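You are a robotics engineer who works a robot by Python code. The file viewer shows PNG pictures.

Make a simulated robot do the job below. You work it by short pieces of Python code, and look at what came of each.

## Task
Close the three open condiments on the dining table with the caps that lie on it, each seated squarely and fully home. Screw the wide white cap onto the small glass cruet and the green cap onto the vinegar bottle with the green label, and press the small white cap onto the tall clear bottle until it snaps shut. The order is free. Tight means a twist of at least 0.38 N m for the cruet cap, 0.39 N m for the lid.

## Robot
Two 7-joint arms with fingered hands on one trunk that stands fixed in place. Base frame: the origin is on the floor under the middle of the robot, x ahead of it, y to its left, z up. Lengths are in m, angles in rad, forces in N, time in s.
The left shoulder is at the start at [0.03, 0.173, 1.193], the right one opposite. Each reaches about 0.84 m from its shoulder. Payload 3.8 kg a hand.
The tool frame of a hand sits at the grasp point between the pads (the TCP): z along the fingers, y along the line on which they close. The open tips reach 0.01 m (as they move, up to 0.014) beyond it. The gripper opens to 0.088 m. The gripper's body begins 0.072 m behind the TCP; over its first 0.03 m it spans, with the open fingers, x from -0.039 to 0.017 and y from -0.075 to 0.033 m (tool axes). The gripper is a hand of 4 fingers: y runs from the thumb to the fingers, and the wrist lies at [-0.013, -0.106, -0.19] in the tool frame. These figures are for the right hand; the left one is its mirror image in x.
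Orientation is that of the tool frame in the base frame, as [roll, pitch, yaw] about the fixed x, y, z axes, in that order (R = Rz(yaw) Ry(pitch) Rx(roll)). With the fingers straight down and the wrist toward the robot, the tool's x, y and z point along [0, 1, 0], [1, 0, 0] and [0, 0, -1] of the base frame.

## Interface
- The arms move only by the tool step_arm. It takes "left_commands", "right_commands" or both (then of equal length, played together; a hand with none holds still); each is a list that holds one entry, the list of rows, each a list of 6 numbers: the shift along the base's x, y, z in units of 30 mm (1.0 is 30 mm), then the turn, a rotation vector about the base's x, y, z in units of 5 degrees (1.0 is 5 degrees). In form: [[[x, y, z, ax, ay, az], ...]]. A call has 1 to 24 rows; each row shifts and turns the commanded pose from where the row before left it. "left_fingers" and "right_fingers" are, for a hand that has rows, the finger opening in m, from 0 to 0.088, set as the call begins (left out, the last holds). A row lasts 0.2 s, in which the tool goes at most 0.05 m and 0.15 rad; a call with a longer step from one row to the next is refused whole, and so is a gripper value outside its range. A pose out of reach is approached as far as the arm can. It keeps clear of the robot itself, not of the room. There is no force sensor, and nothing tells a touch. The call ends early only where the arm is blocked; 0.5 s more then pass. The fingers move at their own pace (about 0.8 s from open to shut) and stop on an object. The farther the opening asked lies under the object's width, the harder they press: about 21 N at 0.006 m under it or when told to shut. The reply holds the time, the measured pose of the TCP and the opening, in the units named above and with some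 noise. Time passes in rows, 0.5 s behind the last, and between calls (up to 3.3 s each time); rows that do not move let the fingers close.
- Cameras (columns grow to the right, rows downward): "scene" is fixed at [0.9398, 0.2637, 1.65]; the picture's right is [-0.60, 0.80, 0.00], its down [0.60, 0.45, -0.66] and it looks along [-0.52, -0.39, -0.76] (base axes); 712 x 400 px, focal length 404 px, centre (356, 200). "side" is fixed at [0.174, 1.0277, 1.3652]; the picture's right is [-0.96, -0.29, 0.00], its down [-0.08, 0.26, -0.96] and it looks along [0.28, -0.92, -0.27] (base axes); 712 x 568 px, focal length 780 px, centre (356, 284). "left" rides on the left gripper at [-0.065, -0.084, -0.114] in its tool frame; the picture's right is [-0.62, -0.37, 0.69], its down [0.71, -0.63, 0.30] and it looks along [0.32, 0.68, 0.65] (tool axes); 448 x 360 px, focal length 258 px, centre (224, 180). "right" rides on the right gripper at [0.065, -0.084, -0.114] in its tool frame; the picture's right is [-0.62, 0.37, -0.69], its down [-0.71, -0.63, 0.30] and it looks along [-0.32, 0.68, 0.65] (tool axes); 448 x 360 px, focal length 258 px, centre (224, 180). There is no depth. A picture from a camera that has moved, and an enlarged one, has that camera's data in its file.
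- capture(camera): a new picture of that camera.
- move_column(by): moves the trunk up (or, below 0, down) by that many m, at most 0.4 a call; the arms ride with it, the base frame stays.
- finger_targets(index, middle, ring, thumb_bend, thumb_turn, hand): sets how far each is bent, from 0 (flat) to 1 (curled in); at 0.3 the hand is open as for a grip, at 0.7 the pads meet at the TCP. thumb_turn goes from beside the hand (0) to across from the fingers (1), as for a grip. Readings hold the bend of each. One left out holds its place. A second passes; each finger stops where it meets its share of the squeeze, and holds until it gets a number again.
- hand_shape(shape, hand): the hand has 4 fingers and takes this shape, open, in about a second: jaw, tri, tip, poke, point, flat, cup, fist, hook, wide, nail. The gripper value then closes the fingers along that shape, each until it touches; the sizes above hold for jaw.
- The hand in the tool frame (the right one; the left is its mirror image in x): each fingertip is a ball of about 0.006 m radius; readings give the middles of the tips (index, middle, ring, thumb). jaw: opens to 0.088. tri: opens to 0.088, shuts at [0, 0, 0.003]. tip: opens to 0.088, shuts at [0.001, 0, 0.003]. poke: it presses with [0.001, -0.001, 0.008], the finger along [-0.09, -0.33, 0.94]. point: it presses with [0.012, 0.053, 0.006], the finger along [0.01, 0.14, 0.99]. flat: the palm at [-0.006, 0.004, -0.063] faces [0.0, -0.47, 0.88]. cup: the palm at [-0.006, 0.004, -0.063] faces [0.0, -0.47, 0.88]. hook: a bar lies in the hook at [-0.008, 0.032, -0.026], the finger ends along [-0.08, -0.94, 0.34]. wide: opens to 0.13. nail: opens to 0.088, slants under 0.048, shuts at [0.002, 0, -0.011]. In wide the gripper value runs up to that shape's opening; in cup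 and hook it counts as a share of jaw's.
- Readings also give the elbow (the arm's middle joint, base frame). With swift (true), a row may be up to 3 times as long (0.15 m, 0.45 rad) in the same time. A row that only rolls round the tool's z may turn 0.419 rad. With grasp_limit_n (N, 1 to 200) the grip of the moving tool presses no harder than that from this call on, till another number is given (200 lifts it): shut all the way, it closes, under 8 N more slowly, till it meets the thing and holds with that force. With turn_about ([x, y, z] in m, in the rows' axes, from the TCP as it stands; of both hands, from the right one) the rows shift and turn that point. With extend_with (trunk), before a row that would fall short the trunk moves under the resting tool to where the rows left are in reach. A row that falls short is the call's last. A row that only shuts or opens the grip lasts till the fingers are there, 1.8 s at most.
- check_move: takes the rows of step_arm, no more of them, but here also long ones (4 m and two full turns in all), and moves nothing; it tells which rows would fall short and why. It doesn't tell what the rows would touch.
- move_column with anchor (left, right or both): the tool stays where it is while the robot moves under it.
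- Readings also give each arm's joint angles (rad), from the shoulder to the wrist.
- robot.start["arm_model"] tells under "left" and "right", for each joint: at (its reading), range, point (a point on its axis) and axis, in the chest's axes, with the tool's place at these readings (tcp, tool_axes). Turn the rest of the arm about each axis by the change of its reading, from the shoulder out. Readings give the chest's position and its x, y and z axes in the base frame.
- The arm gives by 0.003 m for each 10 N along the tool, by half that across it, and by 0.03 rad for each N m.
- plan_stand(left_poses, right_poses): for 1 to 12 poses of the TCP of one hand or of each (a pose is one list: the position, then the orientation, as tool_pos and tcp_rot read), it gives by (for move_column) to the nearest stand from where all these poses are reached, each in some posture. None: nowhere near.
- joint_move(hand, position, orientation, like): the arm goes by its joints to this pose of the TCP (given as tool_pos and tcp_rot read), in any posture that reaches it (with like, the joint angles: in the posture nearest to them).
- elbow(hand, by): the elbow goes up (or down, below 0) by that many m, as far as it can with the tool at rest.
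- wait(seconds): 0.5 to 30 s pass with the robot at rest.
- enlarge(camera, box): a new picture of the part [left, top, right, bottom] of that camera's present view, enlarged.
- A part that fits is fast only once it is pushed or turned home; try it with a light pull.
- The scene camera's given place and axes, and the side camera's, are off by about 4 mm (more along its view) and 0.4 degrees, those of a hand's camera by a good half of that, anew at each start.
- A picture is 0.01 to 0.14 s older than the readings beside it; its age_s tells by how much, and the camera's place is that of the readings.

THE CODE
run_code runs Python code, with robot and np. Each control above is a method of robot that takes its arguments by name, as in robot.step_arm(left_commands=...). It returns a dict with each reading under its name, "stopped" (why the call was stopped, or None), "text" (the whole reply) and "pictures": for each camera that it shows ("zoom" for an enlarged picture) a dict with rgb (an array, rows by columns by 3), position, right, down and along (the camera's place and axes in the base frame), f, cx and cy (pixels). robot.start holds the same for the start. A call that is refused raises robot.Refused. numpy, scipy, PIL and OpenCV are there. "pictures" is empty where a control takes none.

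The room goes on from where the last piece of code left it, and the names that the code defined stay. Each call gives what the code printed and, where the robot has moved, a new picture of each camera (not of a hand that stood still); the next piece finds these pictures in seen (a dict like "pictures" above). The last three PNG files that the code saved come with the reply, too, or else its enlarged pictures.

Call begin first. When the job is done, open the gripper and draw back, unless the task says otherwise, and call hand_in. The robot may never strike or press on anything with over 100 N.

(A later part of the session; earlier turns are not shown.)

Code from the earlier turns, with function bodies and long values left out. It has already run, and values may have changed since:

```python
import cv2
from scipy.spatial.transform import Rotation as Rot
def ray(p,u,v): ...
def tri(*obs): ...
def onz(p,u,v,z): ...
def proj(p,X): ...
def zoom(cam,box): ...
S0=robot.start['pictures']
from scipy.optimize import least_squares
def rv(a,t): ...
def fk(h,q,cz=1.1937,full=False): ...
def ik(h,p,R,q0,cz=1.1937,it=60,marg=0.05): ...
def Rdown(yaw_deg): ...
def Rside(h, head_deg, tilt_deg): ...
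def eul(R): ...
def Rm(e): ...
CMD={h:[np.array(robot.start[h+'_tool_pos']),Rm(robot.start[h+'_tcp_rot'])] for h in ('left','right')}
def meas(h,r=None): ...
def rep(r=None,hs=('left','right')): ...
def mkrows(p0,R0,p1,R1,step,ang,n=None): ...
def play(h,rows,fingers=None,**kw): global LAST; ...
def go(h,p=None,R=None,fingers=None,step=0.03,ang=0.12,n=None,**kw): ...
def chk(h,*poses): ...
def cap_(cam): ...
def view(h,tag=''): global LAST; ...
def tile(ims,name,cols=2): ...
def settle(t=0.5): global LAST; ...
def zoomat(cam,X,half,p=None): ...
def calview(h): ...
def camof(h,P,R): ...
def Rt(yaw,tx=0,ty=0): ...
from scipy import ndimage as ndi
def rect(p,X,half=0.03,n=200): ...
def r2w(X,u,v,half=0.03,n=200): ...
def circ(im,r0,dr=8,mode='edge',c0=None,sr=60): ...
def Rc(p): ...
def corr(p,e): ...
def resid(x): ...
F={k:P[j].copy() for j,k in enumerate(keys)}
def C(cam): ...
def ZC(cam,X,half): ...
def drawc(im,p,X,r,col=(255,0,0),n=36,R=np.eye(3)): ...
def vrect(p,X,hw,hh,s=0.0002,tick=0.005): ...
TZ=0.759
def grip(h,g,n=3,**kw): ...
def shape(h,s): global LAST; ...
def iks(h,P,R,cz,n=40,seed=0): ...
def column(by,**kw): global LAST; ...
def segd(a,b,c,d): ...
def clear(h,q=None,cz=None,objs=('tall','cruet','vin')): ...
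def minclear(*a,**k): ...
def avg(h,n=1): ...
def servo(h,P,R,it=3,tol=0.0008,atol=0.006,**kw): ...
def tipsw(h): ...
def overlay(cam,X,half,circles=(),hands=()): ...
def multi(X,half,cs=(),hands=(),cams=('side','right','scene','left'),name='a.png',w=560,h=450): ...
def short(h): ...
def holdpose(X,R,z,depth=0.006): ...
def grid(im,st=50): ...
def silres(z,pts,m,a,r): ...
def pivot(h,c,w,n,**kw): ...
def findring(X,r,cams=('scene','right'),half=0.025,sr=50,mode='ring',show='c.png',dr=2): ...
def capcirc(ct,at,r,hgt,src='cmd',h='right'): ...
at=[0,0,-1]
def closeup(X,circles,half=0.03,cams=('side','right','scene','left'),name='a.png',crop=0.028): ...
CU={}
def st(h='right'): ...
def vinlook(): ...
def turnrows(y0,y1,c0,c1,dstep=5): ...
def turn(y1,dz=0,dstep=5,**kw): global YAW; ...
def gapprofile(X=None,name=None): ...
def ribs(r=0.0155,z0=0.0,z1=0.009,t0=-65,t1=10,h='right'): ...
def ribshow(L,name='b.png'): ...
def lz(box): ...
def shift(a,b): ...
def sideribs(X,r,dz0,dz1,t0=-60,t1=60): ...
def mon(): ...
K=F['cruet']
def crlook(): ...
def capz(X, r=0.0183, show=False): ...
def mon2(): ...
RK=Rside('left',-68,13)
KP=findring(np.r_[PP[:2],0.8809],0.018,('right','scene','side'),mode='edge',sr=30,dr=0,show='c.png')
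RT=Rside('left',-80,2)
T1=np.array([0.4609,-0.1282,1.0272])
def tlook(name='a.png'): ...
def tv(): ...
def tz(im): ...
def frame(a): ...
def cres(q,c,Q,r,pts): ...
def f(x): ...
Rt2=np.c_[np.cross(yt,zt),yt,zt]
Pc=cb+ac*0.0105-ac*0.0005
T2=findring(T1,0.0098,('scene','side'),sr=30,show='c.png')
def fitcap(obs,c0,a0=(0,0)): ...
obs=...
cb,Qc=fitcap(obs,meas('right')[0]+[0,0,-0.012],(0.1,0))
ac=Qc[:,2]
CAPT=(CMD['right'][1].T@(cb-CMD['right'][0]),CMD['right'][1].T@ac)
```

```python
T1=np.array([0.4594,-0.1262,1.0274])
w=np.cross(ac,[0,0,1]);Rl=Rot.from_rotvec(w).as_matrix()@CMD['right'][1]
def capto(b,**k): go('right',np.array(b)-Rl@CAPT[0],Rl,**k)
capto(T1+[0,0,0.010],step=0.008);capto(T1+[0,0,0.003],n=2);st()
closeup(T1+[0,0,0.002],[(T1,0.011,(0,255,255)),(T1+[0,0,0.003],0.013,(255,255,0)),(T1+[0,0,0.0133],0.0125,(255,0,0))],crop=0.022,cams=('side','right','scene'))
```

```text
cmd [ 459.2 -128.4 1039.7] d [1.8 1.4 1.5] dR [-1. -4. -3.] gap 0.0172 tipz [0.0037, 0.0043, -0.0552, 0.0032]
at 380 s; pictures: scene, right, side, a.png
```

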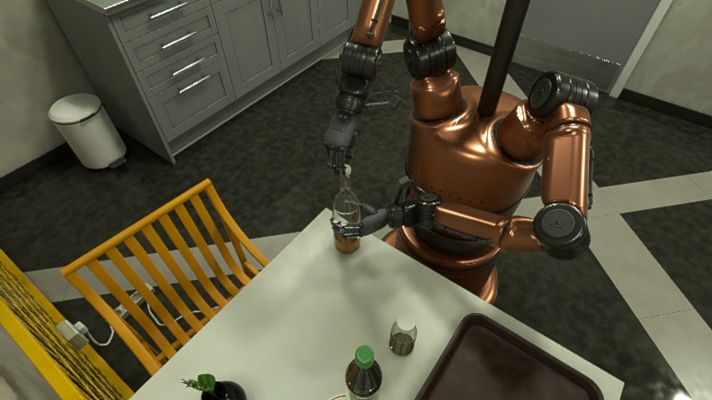

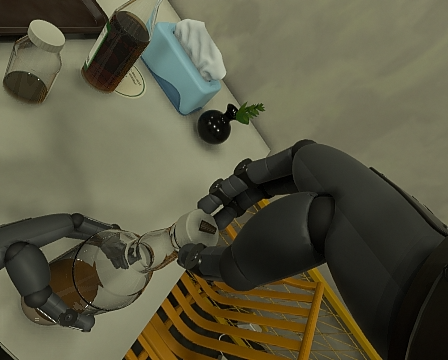

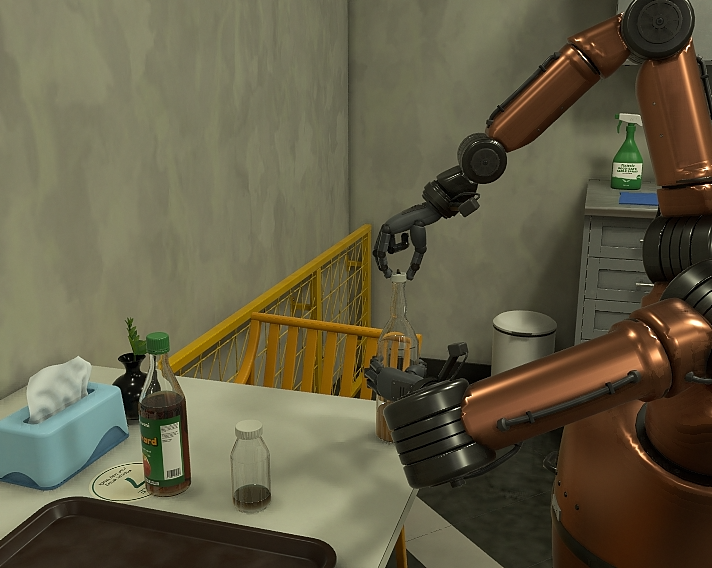

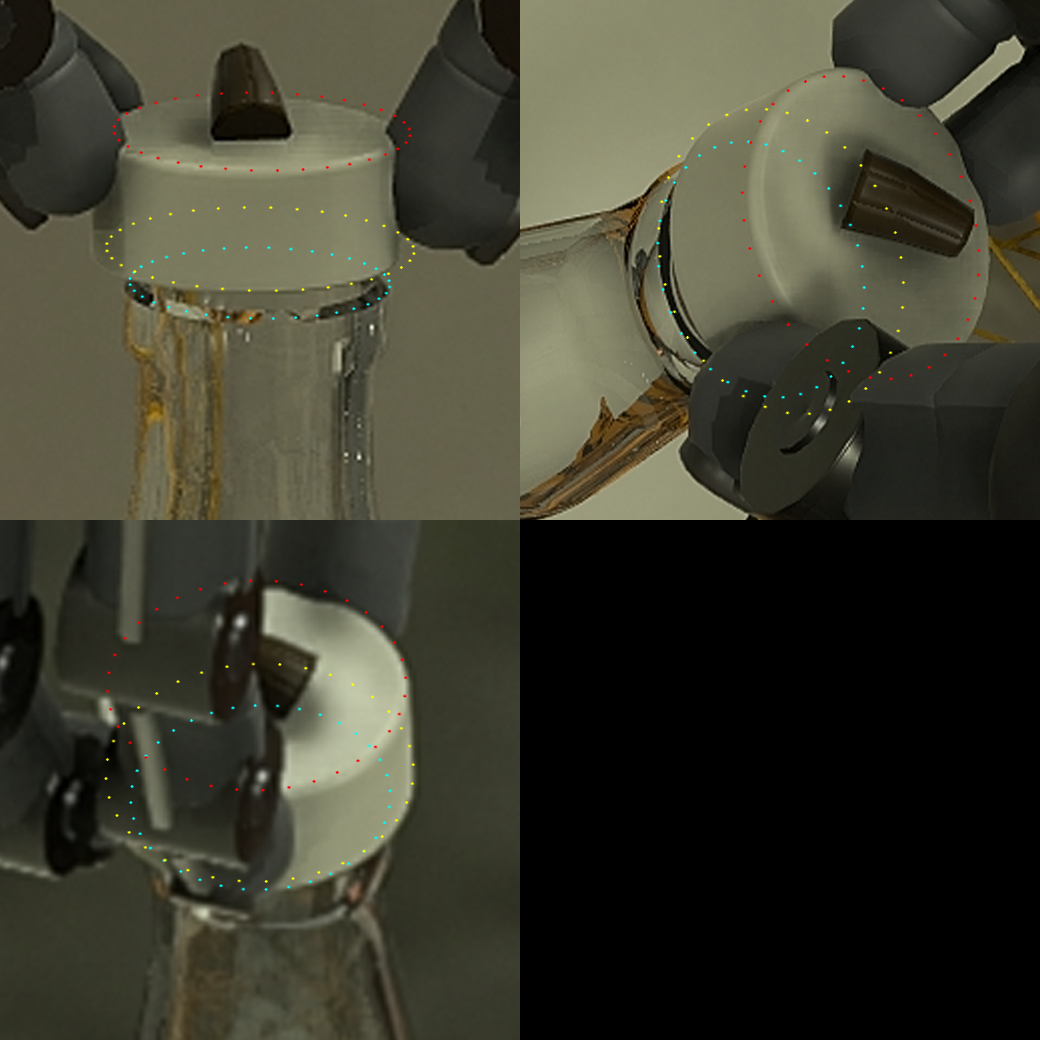

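```python
def tz(im):
    g=ndi.gaussian_filter1d(im[:,205:245].astype(float).mean((1,2)),2);d=np.gradient(g)
    ks=[k for k in range(200,392) if d[k]<-1.5 and d[k]<=d[k-1] and d[k]<=d[k+1] and g[k-8]>105]
    lo=max(ks,key=lambda k:(g[k-8]-g[k+6]>20,k)) if ks else 200
    return round(T1[2]+0.002-(lo-200)*1e-4+0.013*0.285,4)
o_=np.array([-0.0007,-0.0003,0]);ims=[]
for dz in (0.001,-0.002,-0.004,-0.005,-0.006,-0.007,-0.008,-0.0095,-0.011):
    capto(T1+o_+[0,0,dz],n=1);ims.append(tv());print(dz,tz(ims[-1]),end=' ');st()
tile([cv2.resize(i,None,fx=.8,fy=.8,interpolation=cv2.INTER_AREA) for i in ims],'b.png',3);tlook()
```

```text
0.001 1.0285 cmd [ 458.5 -128.7 1037.7] d [3.6 0.4 1.6] dR [-3. -3. -1.] gap 0.0172 tipz [0.0037, 0.0043, -0.0552, 0.0032]
-0.002 1.0279 cmd [ 458.5 -128.7 1034.7] d [ 3.4 -0.8  1.9] dR [-2. -3. -3.] gap 0.0172 tipz [0.0037, 0.0043, -0.0552, 0.0031]
-0.004 1.0242 cmd [ 458.5 -128.7 1032.7] d [2.3 0.5 1.9] dR [-1. -3. -1.] gap 0.0171 tipz [0.0037, 0.0043, -0.0552, 0.0027]
-0.005 1.0228 cmd [ 458.5 -128.7 1031.7] d [2.8 1.5 2. ] dR [-1. -3. -3.] gap 0.0171 tipz [0.0037, 0.0043, -0.0552, 0.0027]
-0.006 1.0225 cmd [ 458.5 -128.7 1030.7] d [2.8 1.5 2.9] dR [-1. -3. -3.] gap 0.0171 tipz [0.0037, 0.0043, -0.0552, 0.0027]
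-0.007 1.0223 cmd [ 458.5 -128.7 1029.7] d [2.8 1.5 3.6] dR [-3. -4. -1.] gap 0.0171 tipz [0.0037, 0.0043, -0.0552, 0.0027]
-0.008 1.0201 cmd [ 458.5 -128.7 1028.7] d [2.6 0.1 2.6] dR [-3. -5. -2.] gap 0.0171 tipz [0.0037, 0.003, -0.0552, 0.0036]
-0.0095 1.0192 cmd [ 458.5 -128.7 1027.2] d [1.3 0.3 1.6] dR [-1. -6. -5.] gap 0.0172 tipz [0.0037, 0.003, -0.0552, 0.0029]
-0.011 1.0192 cmd [ 458.5 -128.7 1025.7] d [1.6 0.4 2.6] dR [-0. -8. -5.] gap 0.0173 tipz [0.0037, 0.003, -0.0552, 0.0029]
at 385 s; pictures: scene, right, side, b.png, a.png
```

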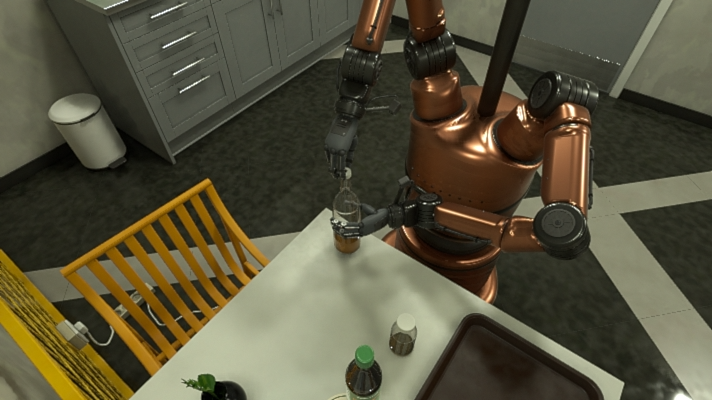

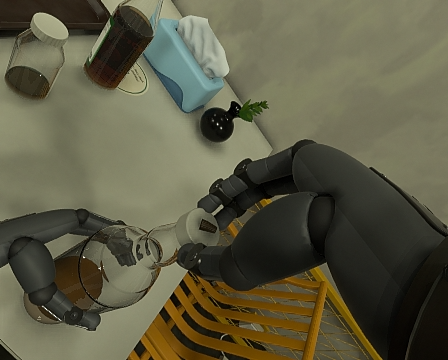

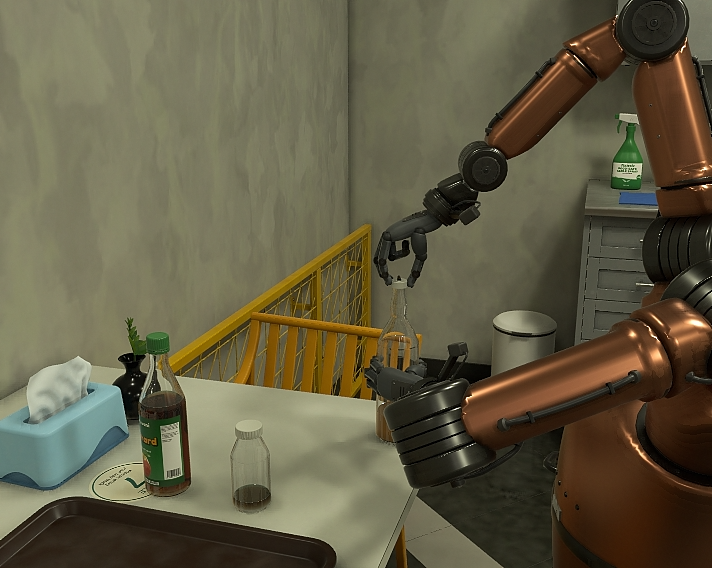

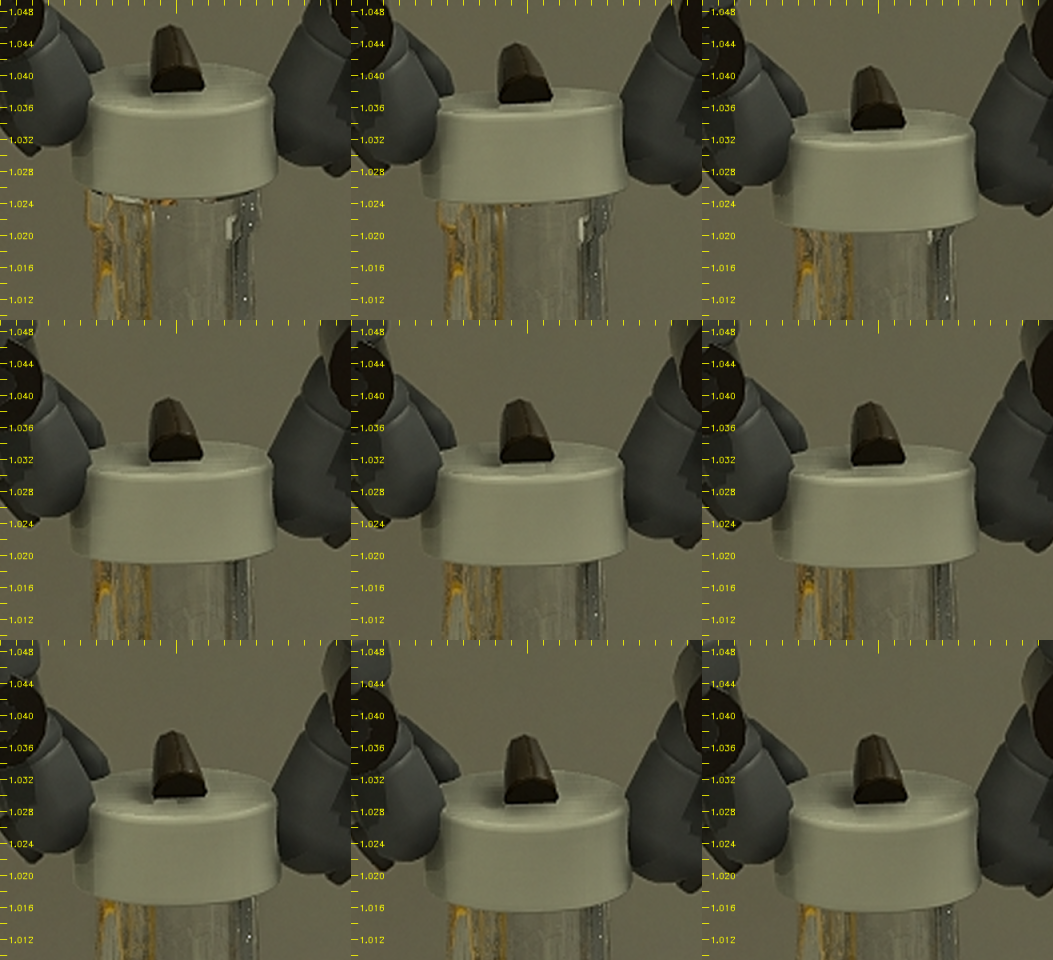

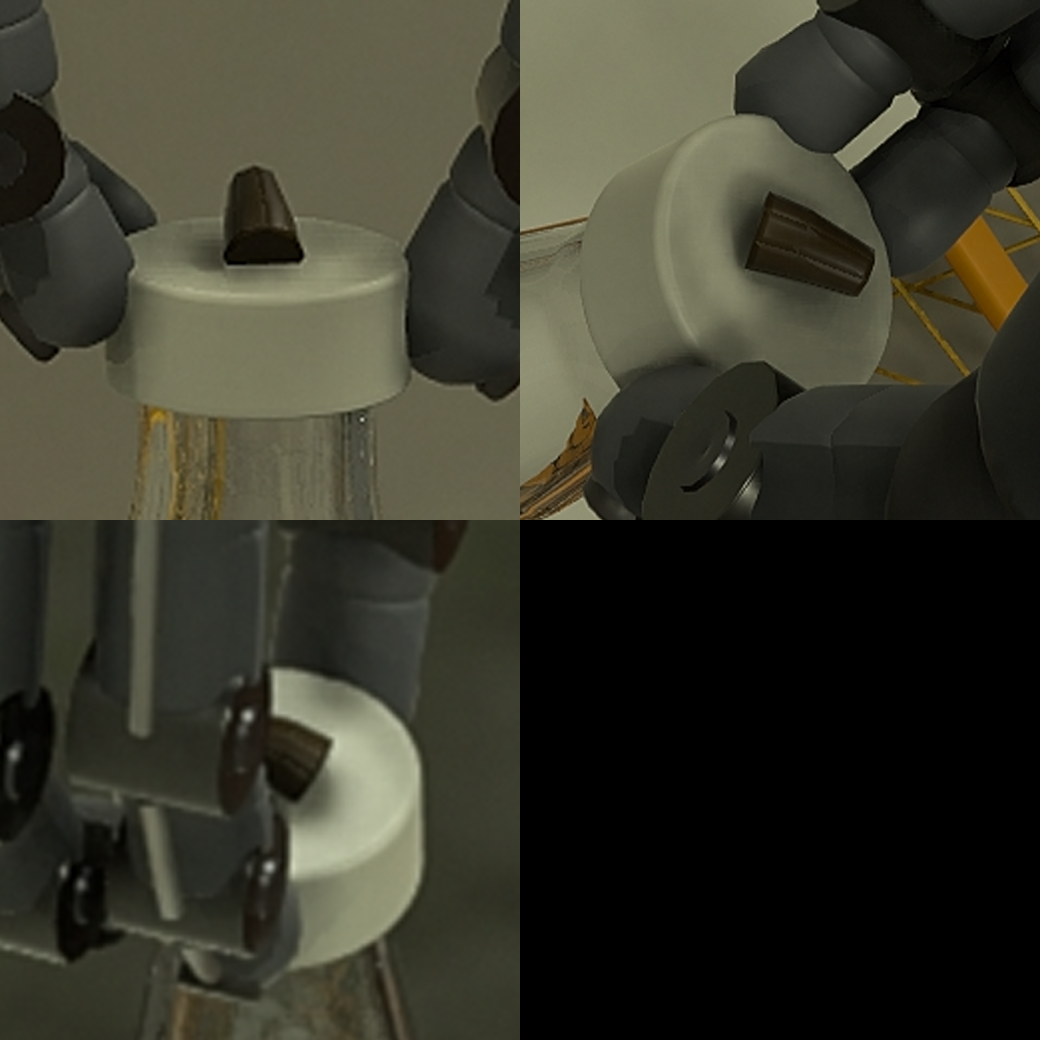

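```python
for dz in (-0.0125,-0.014,-0.0115):
    capto(T1+o_+[0,0,dz],n=1);print(dz,tz(tv()),end=' ');st()
grip('right',0.05,grasp_limit_n=200);print(tz(tv()));st()
go('right',CMD['right'][0]+[0,0,0.05],step=0.008);go('right',[0.47,-0.22,1.13],Rdown(30),step=0.02)
TC=findring(np.r_[T1[:2],1.0298],0.0127,('scene','side','right'),mode='edge',sr=14,dr=0,show='c.png')
tlook()
```

```text
-0.0125 1.0192 cmd [ 458.5 -128.7 1024.2] d [2.4 1.1 5.4] dR [-2. -6. -3.] gap 0.0173 tipz [0.0037, 0.0036, -0.0552, 0.0029]
-0.014 1.0192 cmd [ 458.5 -128.7 1022.7] d [3.3 2.  4.2] dR [-2. -6. -3.] gap 0.0176 tipz [0.0037, 0.0036, -0.0552, 0.0029]
-0.0115 1.0192 cmd [ 458.5 -128.7 1025.2] d [2.5 1.1 3. ] dR [-2. -6. -3.] gap 0.0176 tipz [0.0037, 0.0025, -0.0552, 0.0029]
right gap 0.0498 bend [0.47, 0.47, 0.95, 0.48, 1.0] tips [[0.0062, 0.0312, 0.0035], [-0.0069, 0.0313, 0.0037], [-0.0211, -0.0063, -0.0473], [-0.0003, -0.0306, 0.0028]]
1.0192
cmd [ 458.5 -128.7 1025.2] d [0.4 1.9 2.4] dR [-0. -2. -0.] gap 0.0498 tipz [0.0035, 0.0037, -0.0473, 0.0028]
scene [ 0.4587 -0.126   1.0298] 25.6
side [ 0.4594 -0.126   1.0298] 25.8
right [ 0.4574 -0.1254  1.0298] 25.4
tri (array([ 0.4585, -0.1256,  1.0298]), [0.0006, 0.0008, 0.0011])
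at 391 s; pictures: scene, right, side, c.png, a.png
```

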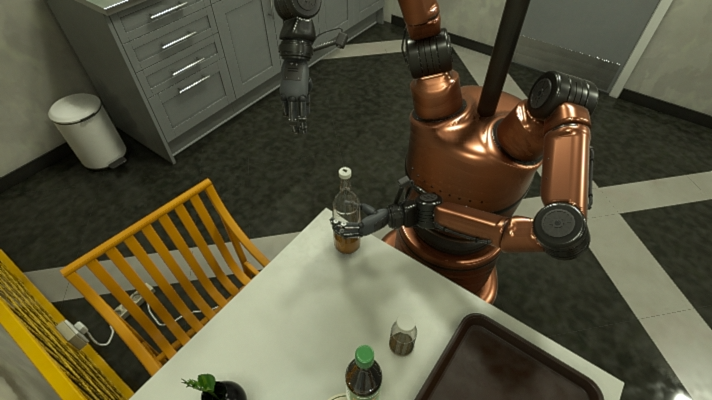

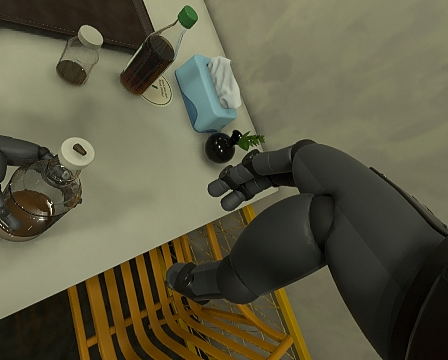

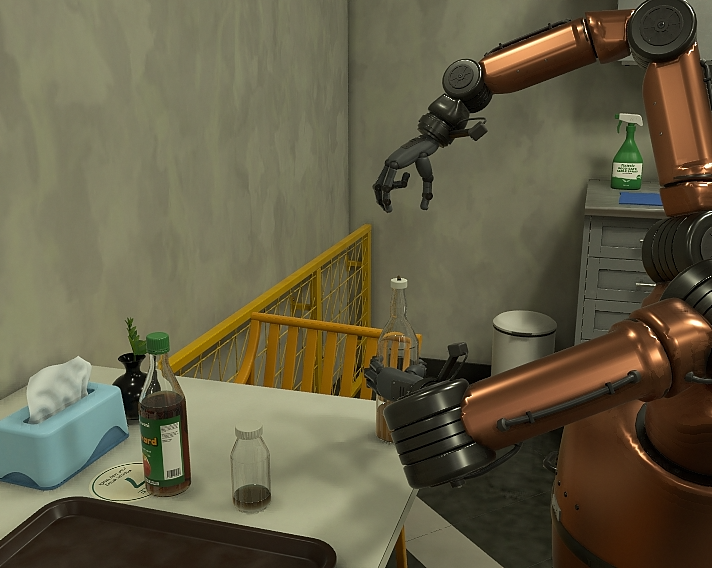

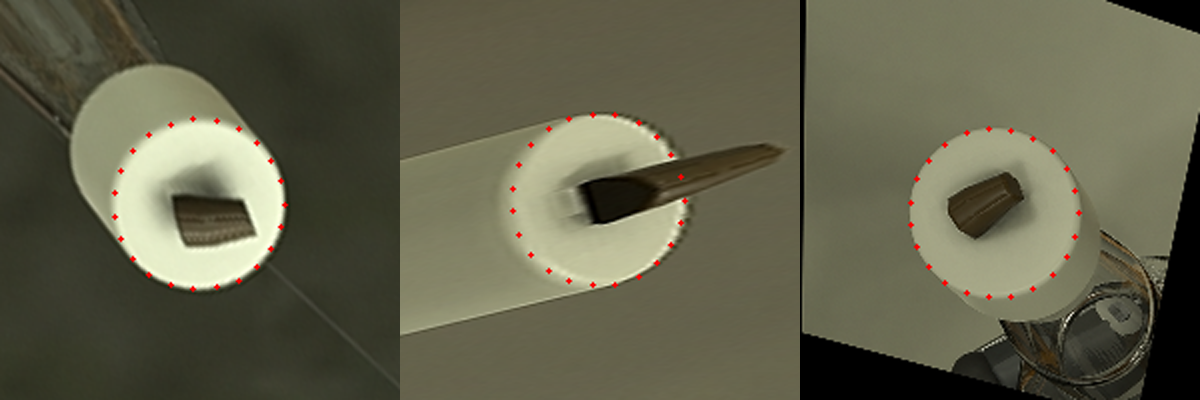

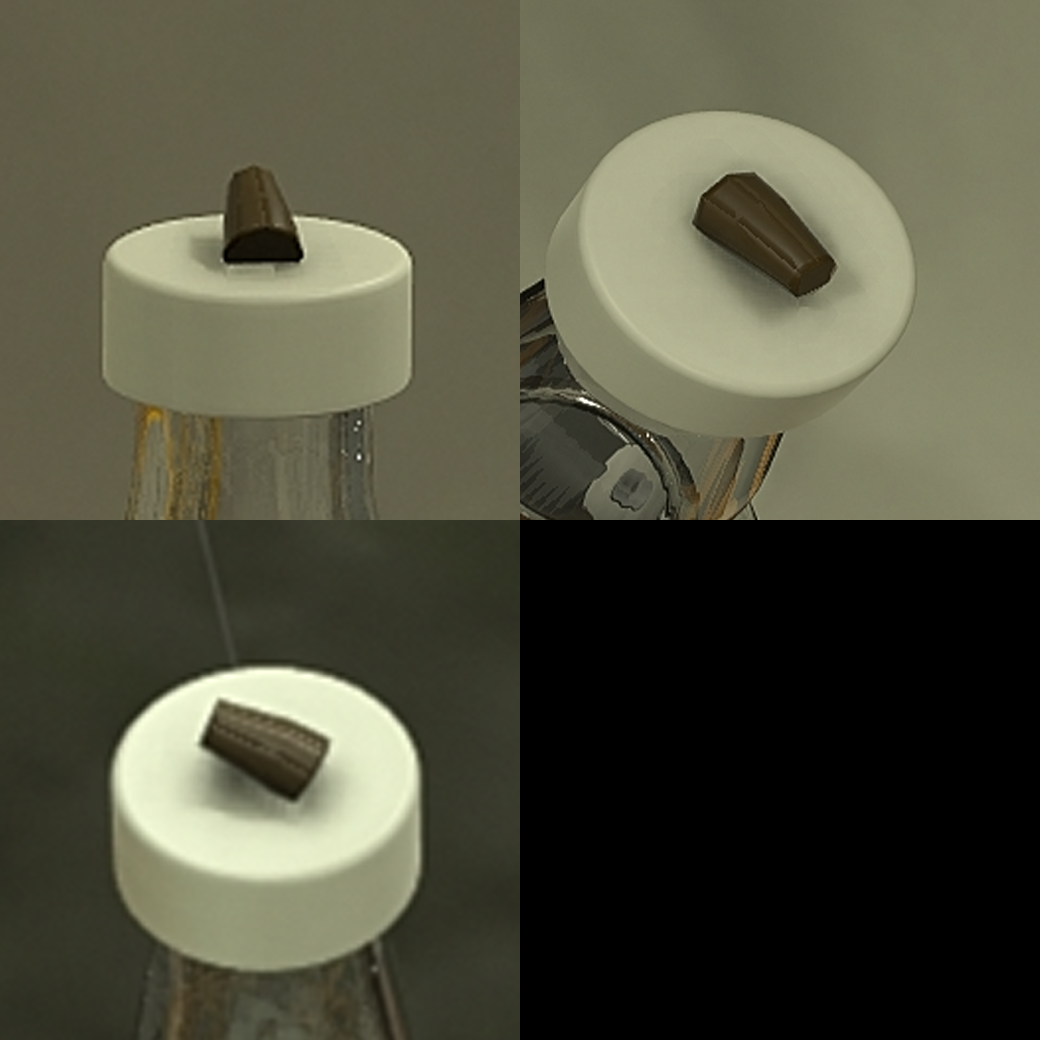

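```python
grip('left',0.0,grasp_limit_n=3);grip('left',0.08);grip('left',0.105,grasp_limit_n=200)
go('left',CMD['left'][0]-RT[:,2]*0.10,step=0.012);go('left',[0.48,0.195,0.89],step=0.025,fingers=0.08)
KP=findring(KP,0.018,('scene','side','right'),mode='edge',sr=20,dr=0,show='c.png')
PK=holdpose(KP,RK,0.826,0.0)-[0.0005,0.0005,0]
go('left',PK-RK[:,2]*0.065+[0,0,0.015],RK,step=0.02);go('left',PK,step=0.01);rep(hs=['left'])
cs=[(KP,0.018),(np.r_[KP[:2],TZ],0.026)]
multi(np.r_[KP[:2],0.83],0.09,cs,['left'])
```

```text
left gap 0.0606 bend [0.42, 0.46, 0.45, 0.42, 0.99] tips [[-0.0047, 0.0364, 0.0034], [0.0085, 0.0325, 0.0032], [0.0227, 0.0344, 0.0], [-0.0002, -0.0369, 0.003]]
left gap 0.0805 bend [0.32, 0.34, 0.38, 0.33, 0.97] tips [[-0.0052, 0.0473, 0.0031], [0.009, 0.0452, 0.0025], [0.0231, 0.0414, -0.0004], [0.0001, -0.0483, 0.0021]]
left gap 0.1049 bend [0.24, 0.25, 0.23, 0.0, 1.0] tips [[-0.0046, 0.0581, -0.0025], [0.0097, 0.0577, -0.0001], [0.0234, 0.0593, -0.0053], [0.0004, -0.0587, -0.0036]]
scene [0.605  0.1351 0.8812] 35.8
side [0.6043 0.1362 0.8812] 36.3
right [0.6056 0.1343 0.8812] 36.7
tri (array([0.6052, 0.1348, 0.8807]), [0.0004, 0.0004, 0.0007])
left p [0.6047 0.1343 0.8265] dp(mm) [-0.  -0.   0.5] dR(mrad) [-2.  -0.7 -3.3] gap 0.0802 q [0.941, 1.421, 0.749, 1.609, -1.236, -0.476, 1.002] cz 1.0921 stop None
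at 405 s; pictures: scene, left, side, c.png, a.png
```

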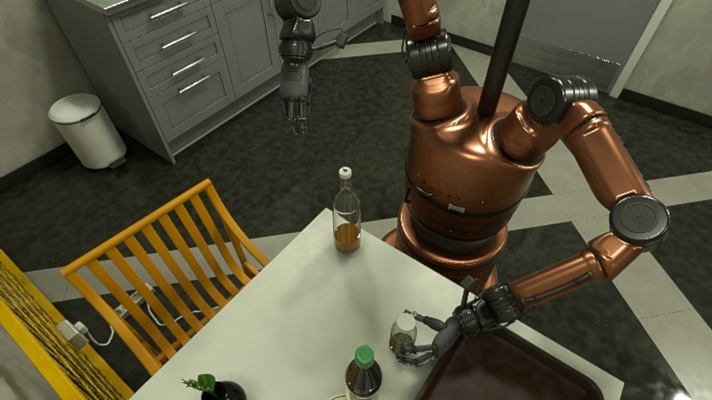

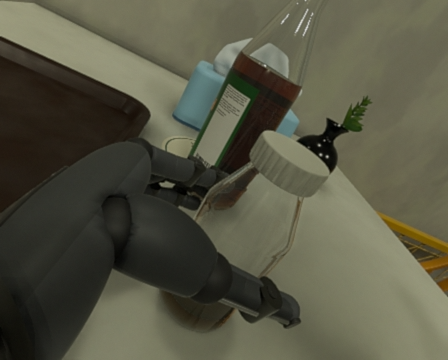

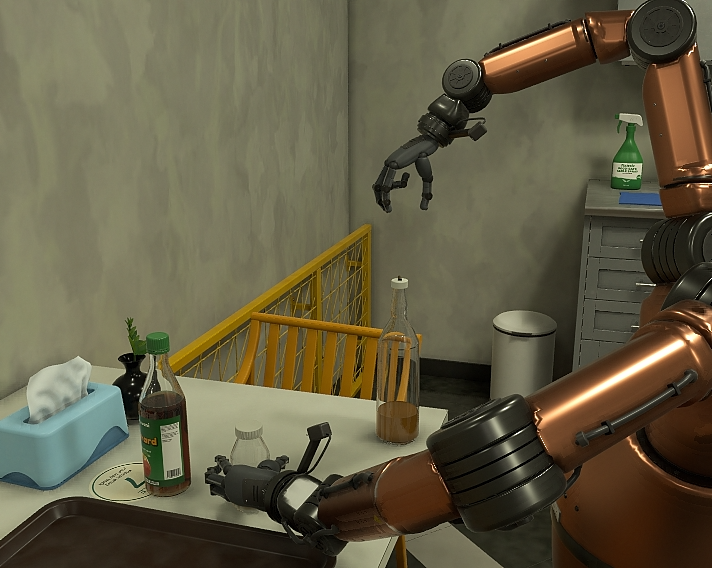

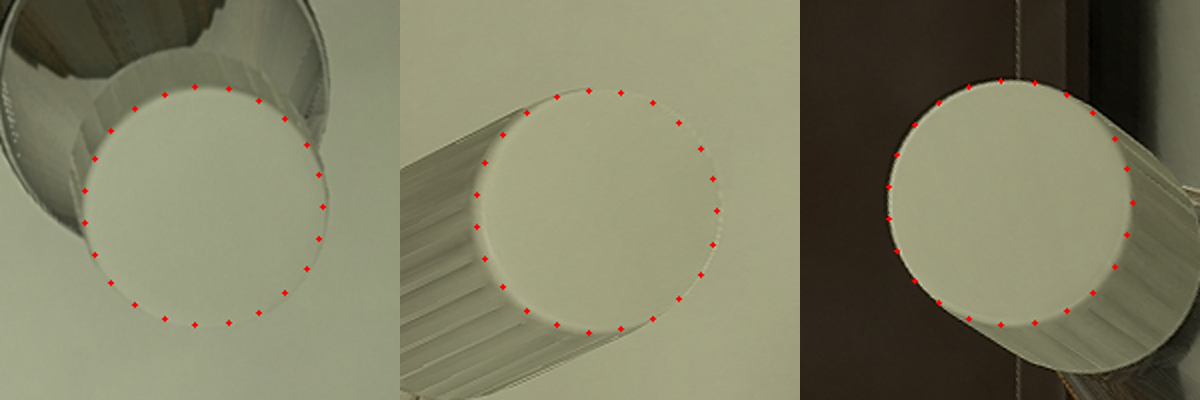

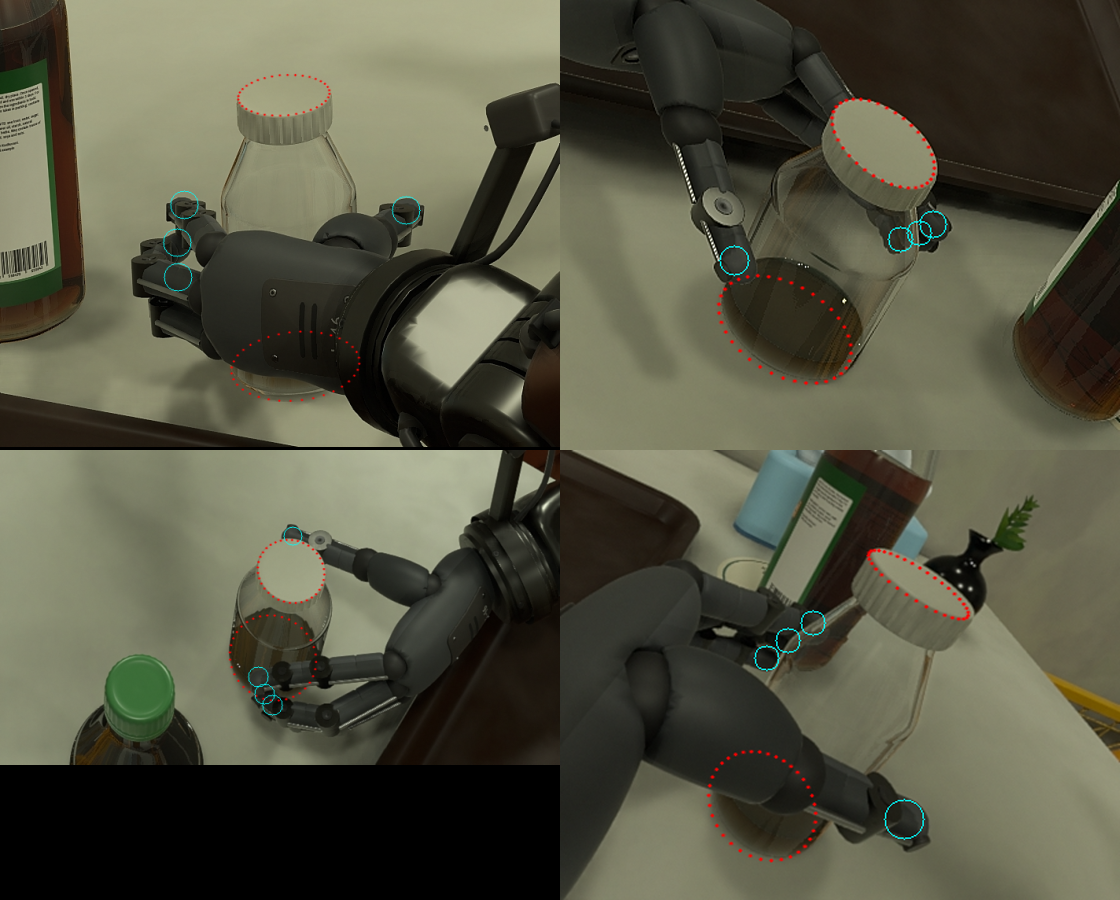

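```python
grip('left',0.062);grip('left',0.0,n=5,grasp_limit_n=200)
go('left',CMD['left'][0]+[0,0,0.012],step=0.004)
PHK=np.r_[K[:2],0.826]-[0.0005,0.0003,0]
go('left',PHK+[0,0,0.012],step=0.012);go('left',PHK+[0,0,-0.0005],step=0.003);rep(hs=['left'])
KH=findring(np.r_[K[:2],0.8809],0.018,('scene','side','right'),mode='edge',sr=24,dr=0,show='c.png')
```

```text
left gap 0.0625 bend [0.41, 0.42, 0.42, 0.41, 0.99] tips [[-0.0045, 0.0371, 0.0022], [0.0087, 0.0367, 0.0031], [0.0237, 0.038, 0.0008], [0.0003, -0.0379, 0.0031]]
left gap 0.0433 bend [0.51, 0.5, 0.5, 0.51, 1.0] tips [[-0.0047, 0.0274, 0.0027], [0.0089, 0.0277, 0.0031], [0.023, 0.0277, -0.0006], [-0.0003, -0.0312, 0.0029]]
left p [ 0.5093 -0.0307  0.8262] dp(mm) [-0.9  0.9  0.7] dR(mrad) [-2.1  2.2 -3. ] gap 0.0428 q [0.684, 1.503, 0.611, 1.99, -0.635, -0.967, 0.394] cz 1.0921 stop None
scene [ 0.5079 -0.0327  0.8809] 36.5
side [ 0.5081 -0.0328  0.8809] 36.7
right [ 0.5087 -0.0328  0.8809] 36.5
tri (array([ 0.5083, -0.0327,  0.8811]), [0.0002, 0.0003, 0.0004])
at 414 s; pictures: scene, left, side, c.png
```

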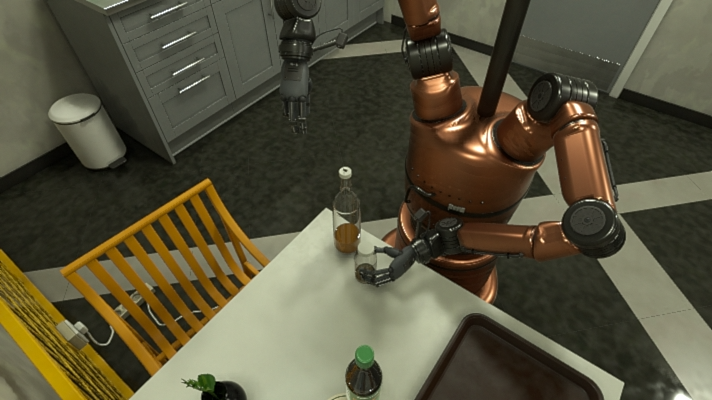

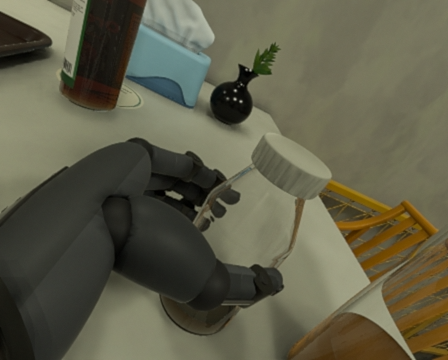

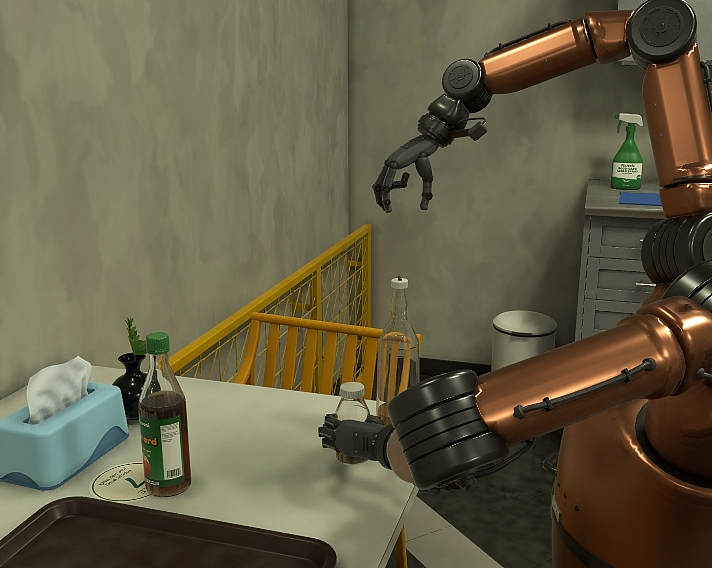

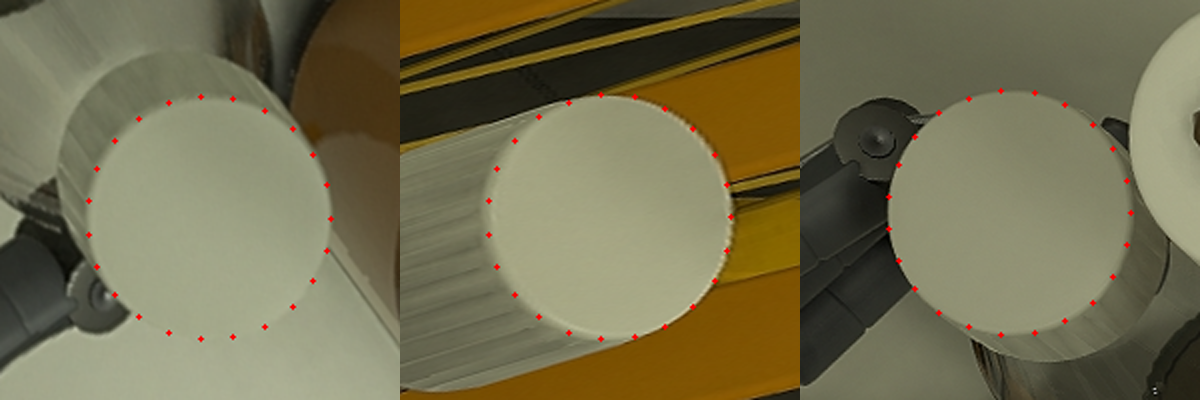

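```python
grip('left',0.0,grasp_limit_n=3);grip('left',0.06);grip('left',0.076,grasp_limit_n=200)
go('left',CMD['left'][0]-RK[:,2]*0.085,step=0.01);go('left',[0.52,0.17,0.93],step=0.025);go('left',[0.55,0.36,1.15],step=0.03,fingers=0.088)
go('right',[0.48,-0.28,1.17],fingers=0.088);settle(2.0);rep()
KH=findring(KH,0.018,('scene','side'),mode='edge',sr=20,dr=0,show=None)
TC=findring(TC,0.0127,('scene','side'),mode='edge',sr=14,dr=0,show=None)
VC=findring(np.r_[F['vin'][:2],0.9955],0.0143,('scene','side'),mode='edge',sr=16,dr=0,show=None)
print('moved mm',[(k,np.round((c-F[k])*1000,1)) for k,c in (('cruet',KH),('tall',TC),('vin',VC))])
ims=[vrect(ZC('side',X,0.03),X-[0,0,0.008],0.024,0.024,0.00012,0.002) for X in (VC,KH,TC)]
tile(ims,'a.png',3)
a_=S0['side']['rgb'][260:568,:460];b_=cap_('side')['rgb'][260:568,:460];c_=S0['scene']['rgb'][150:400,160:620];d_=cap_('scene')['rgb'][150:400,160:620]
tile([a_,b_,c_,d_],'b.png')
```

```text
left gap 0.0468 bend [0.5, 0.49, 0.5, 0.48, 1.0] tips [[-0.0038, 0.0284, 0.0028], [0.0099, 0.0277, 0.0038], [0.0234, 0.0273, 0.0003], [-0.0005, -0.0333, 0.0017]]
left gap 0.0603 bend [0.42, 0.43, 0.43, 0.43, 0.99] tips [[-0.005, 0.0355, 0.0041], [0.0082, 0.0356, 0.0031], [0.0228, 0.0357, 0.0007], [-0.0008, -0.037, 0.0024]]
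left gap 0.0762 bend [0.35, 0.36, 0.35, 0.36, 0.98] tips [[-0.005, 0.0442, 0.0036], [0.0089, 0.0437, 0.0027], [0.023, 0.0446, 0.0009], [-0.0002, -0.0455, 0.0026]]
left p [0.5496 0.358  1.1497] dp(mm) [-0.4 -2.  -0.3] dR(mrad) [ 0.4 -1.2 -2.3] gap 0.0882 q [1.255, 0.529, 0.846, 1.599, -2.103, -0.721, 2.519] cz 1.0956 stop None
right p [ 0.481  -0.2792  1.1713] dp(mm) [1.  0.8 1.3] dR(mrad) [ 4.6  2.  -5.4] gap 0.0881 q [-0.452, 0.15, -0.726, 1.6, 0.298, 0.911, -0.981] cz 1.0956 stop None
scene [ 0.5074 -0.0328  0.8811] 36.2
side [ 0.5072 -0.032   0.8811] 36.9
tri (array([ 0.5073, -0.0329,  0.8808]), [0.0001, 0.0001])
scene [ 0.4578 -0.1261  1.0298] 25.6
side [ 0.4601 -0.127   1.0298] 25.7
tri (array([ 0.4592, -0.1251,  1.0308]), [0.0005, 0.0005])
scene [0.7401 0.1285 0.9955] 28.8
side [0.7422 0.1286 0.9955] 28.7
tri (array([0.741 , 0.1291, 0.9962]), [0.0008, 0.0008])
moved mm [('cruet', array([-3.4, -1.6,  3.1])), ('tall', array([-0.6,  0. ,  3.3])), ('vin', array([-2.1,  2. ,  3.3]))]
at 427 s; pictures: scene, right, left, side, a.png, b.png
```

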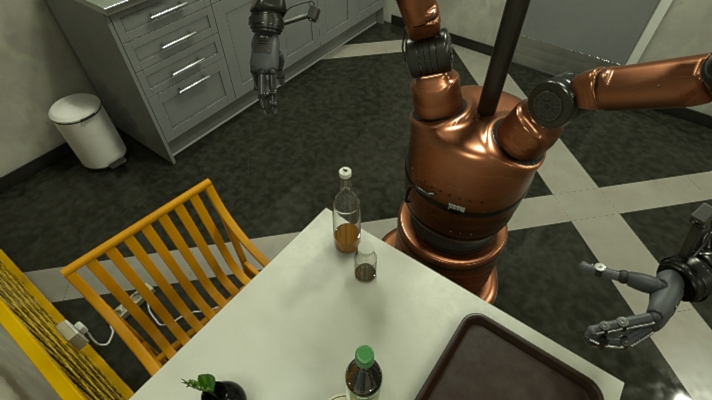

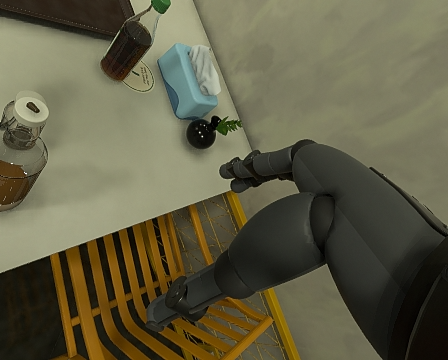

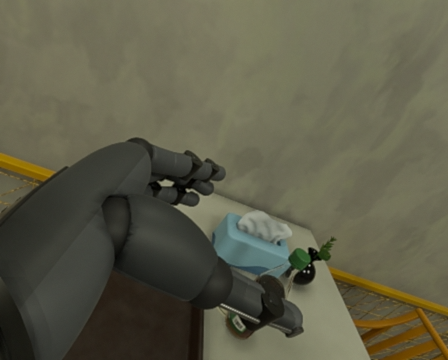

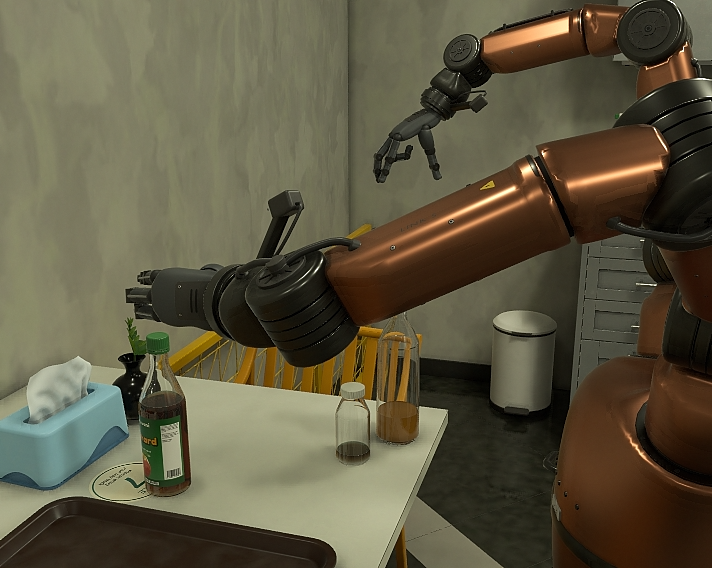

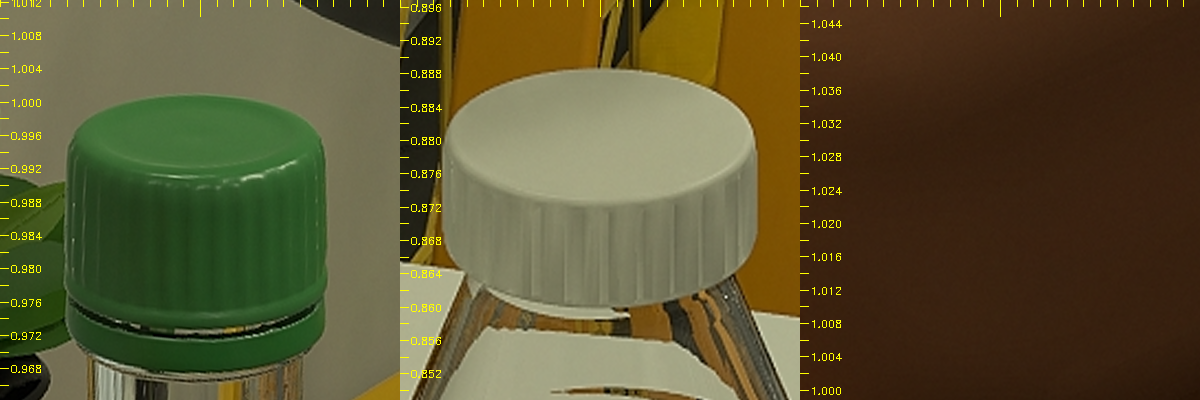

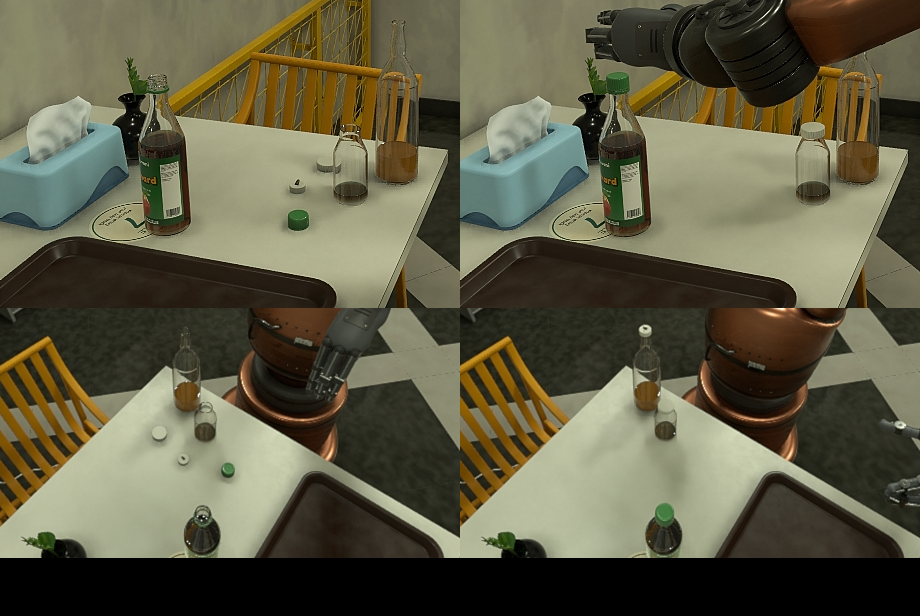

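```python
go('left',[0.55,0.36,1.30],step=0.03);settle(1.0)
TC=findring(np.r_[TC[:2],1.0298],0.0127,('scene','side','right'),mode='edge',sr=14,dr=0,show=None)
T1=np.r_[TC[:2],1.0274];print('cap lower edge',tz(tv()));tlook()
```

```text
scene [ 0.4578 -0.1261  1.0298] 25.5
side [ 0.4584 -0.126   1.0298] 25.8
right [ 0.4579 -0.1272  1.0298] 25.4
tri (array([ 0.4581, -0.1265,  1.0296]), [0.0005, 0.0004, 0.0004])
cap lower edge 1.0294
at 429 s; pictures: scene, left, side, a.png
```

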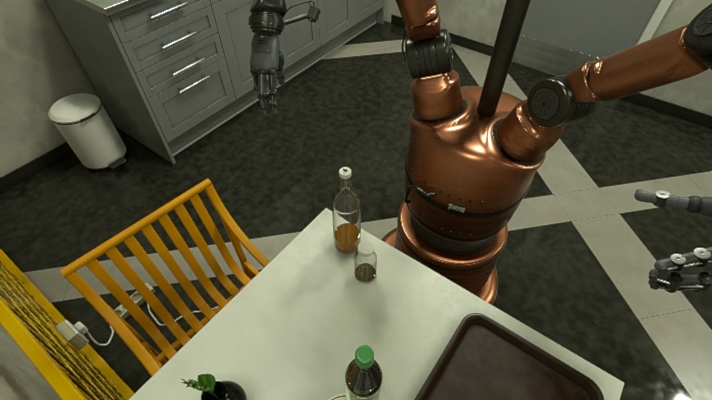

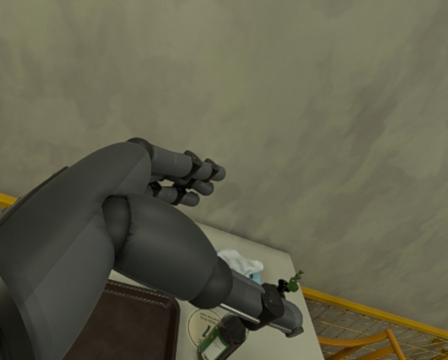

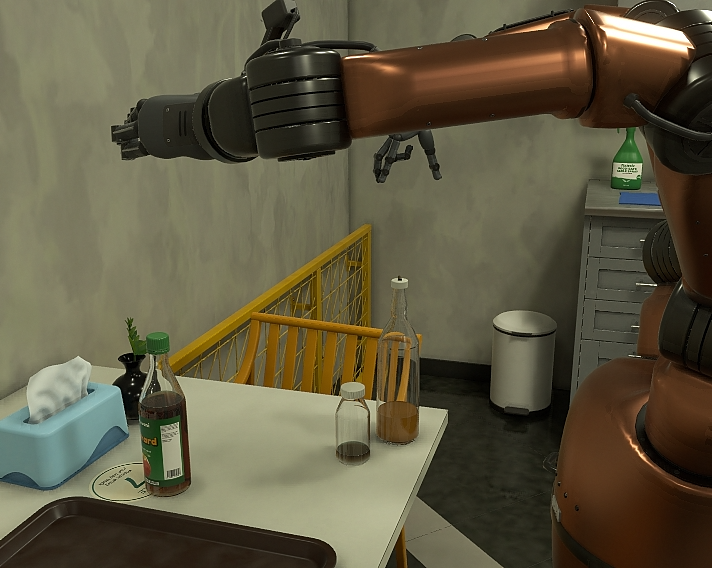

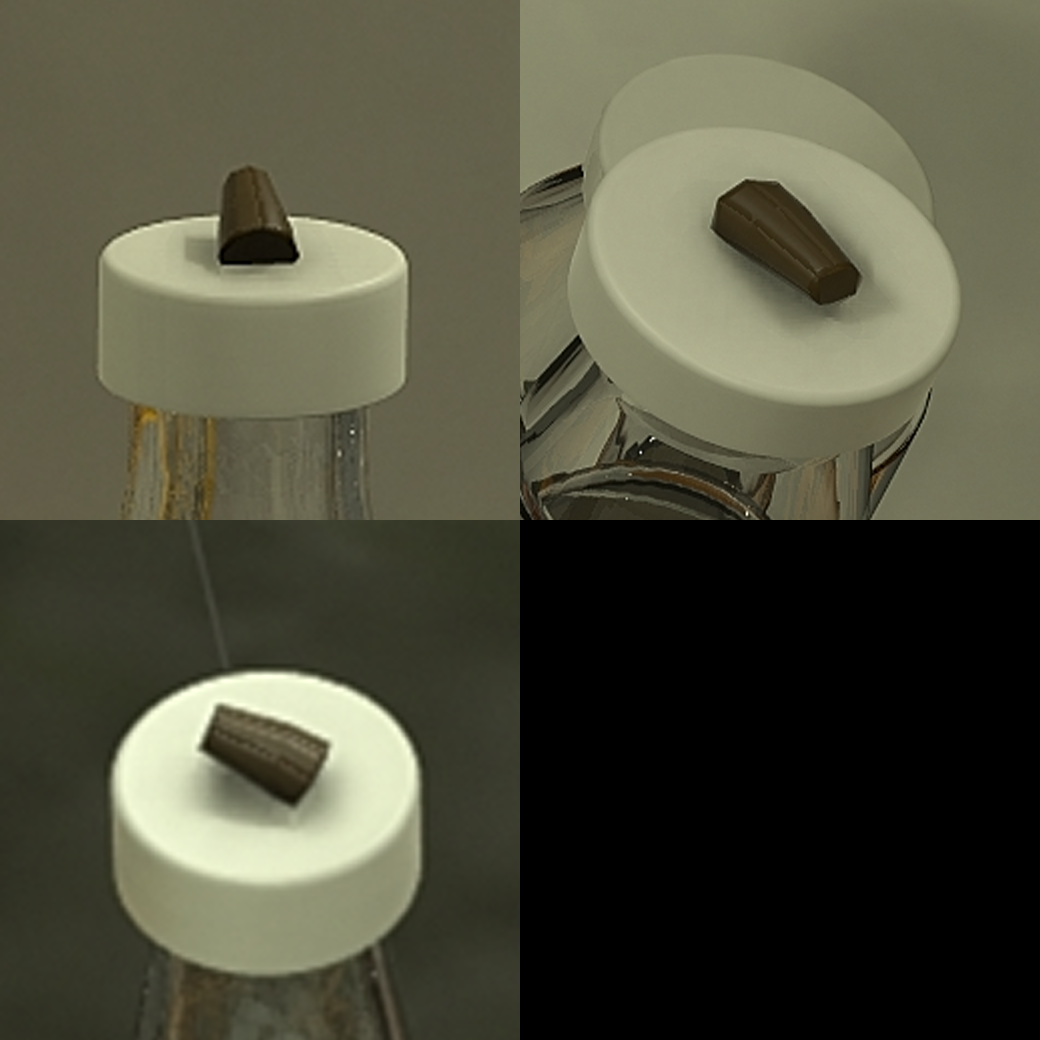

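Request:
hand_in()

```text
Handed in.
```

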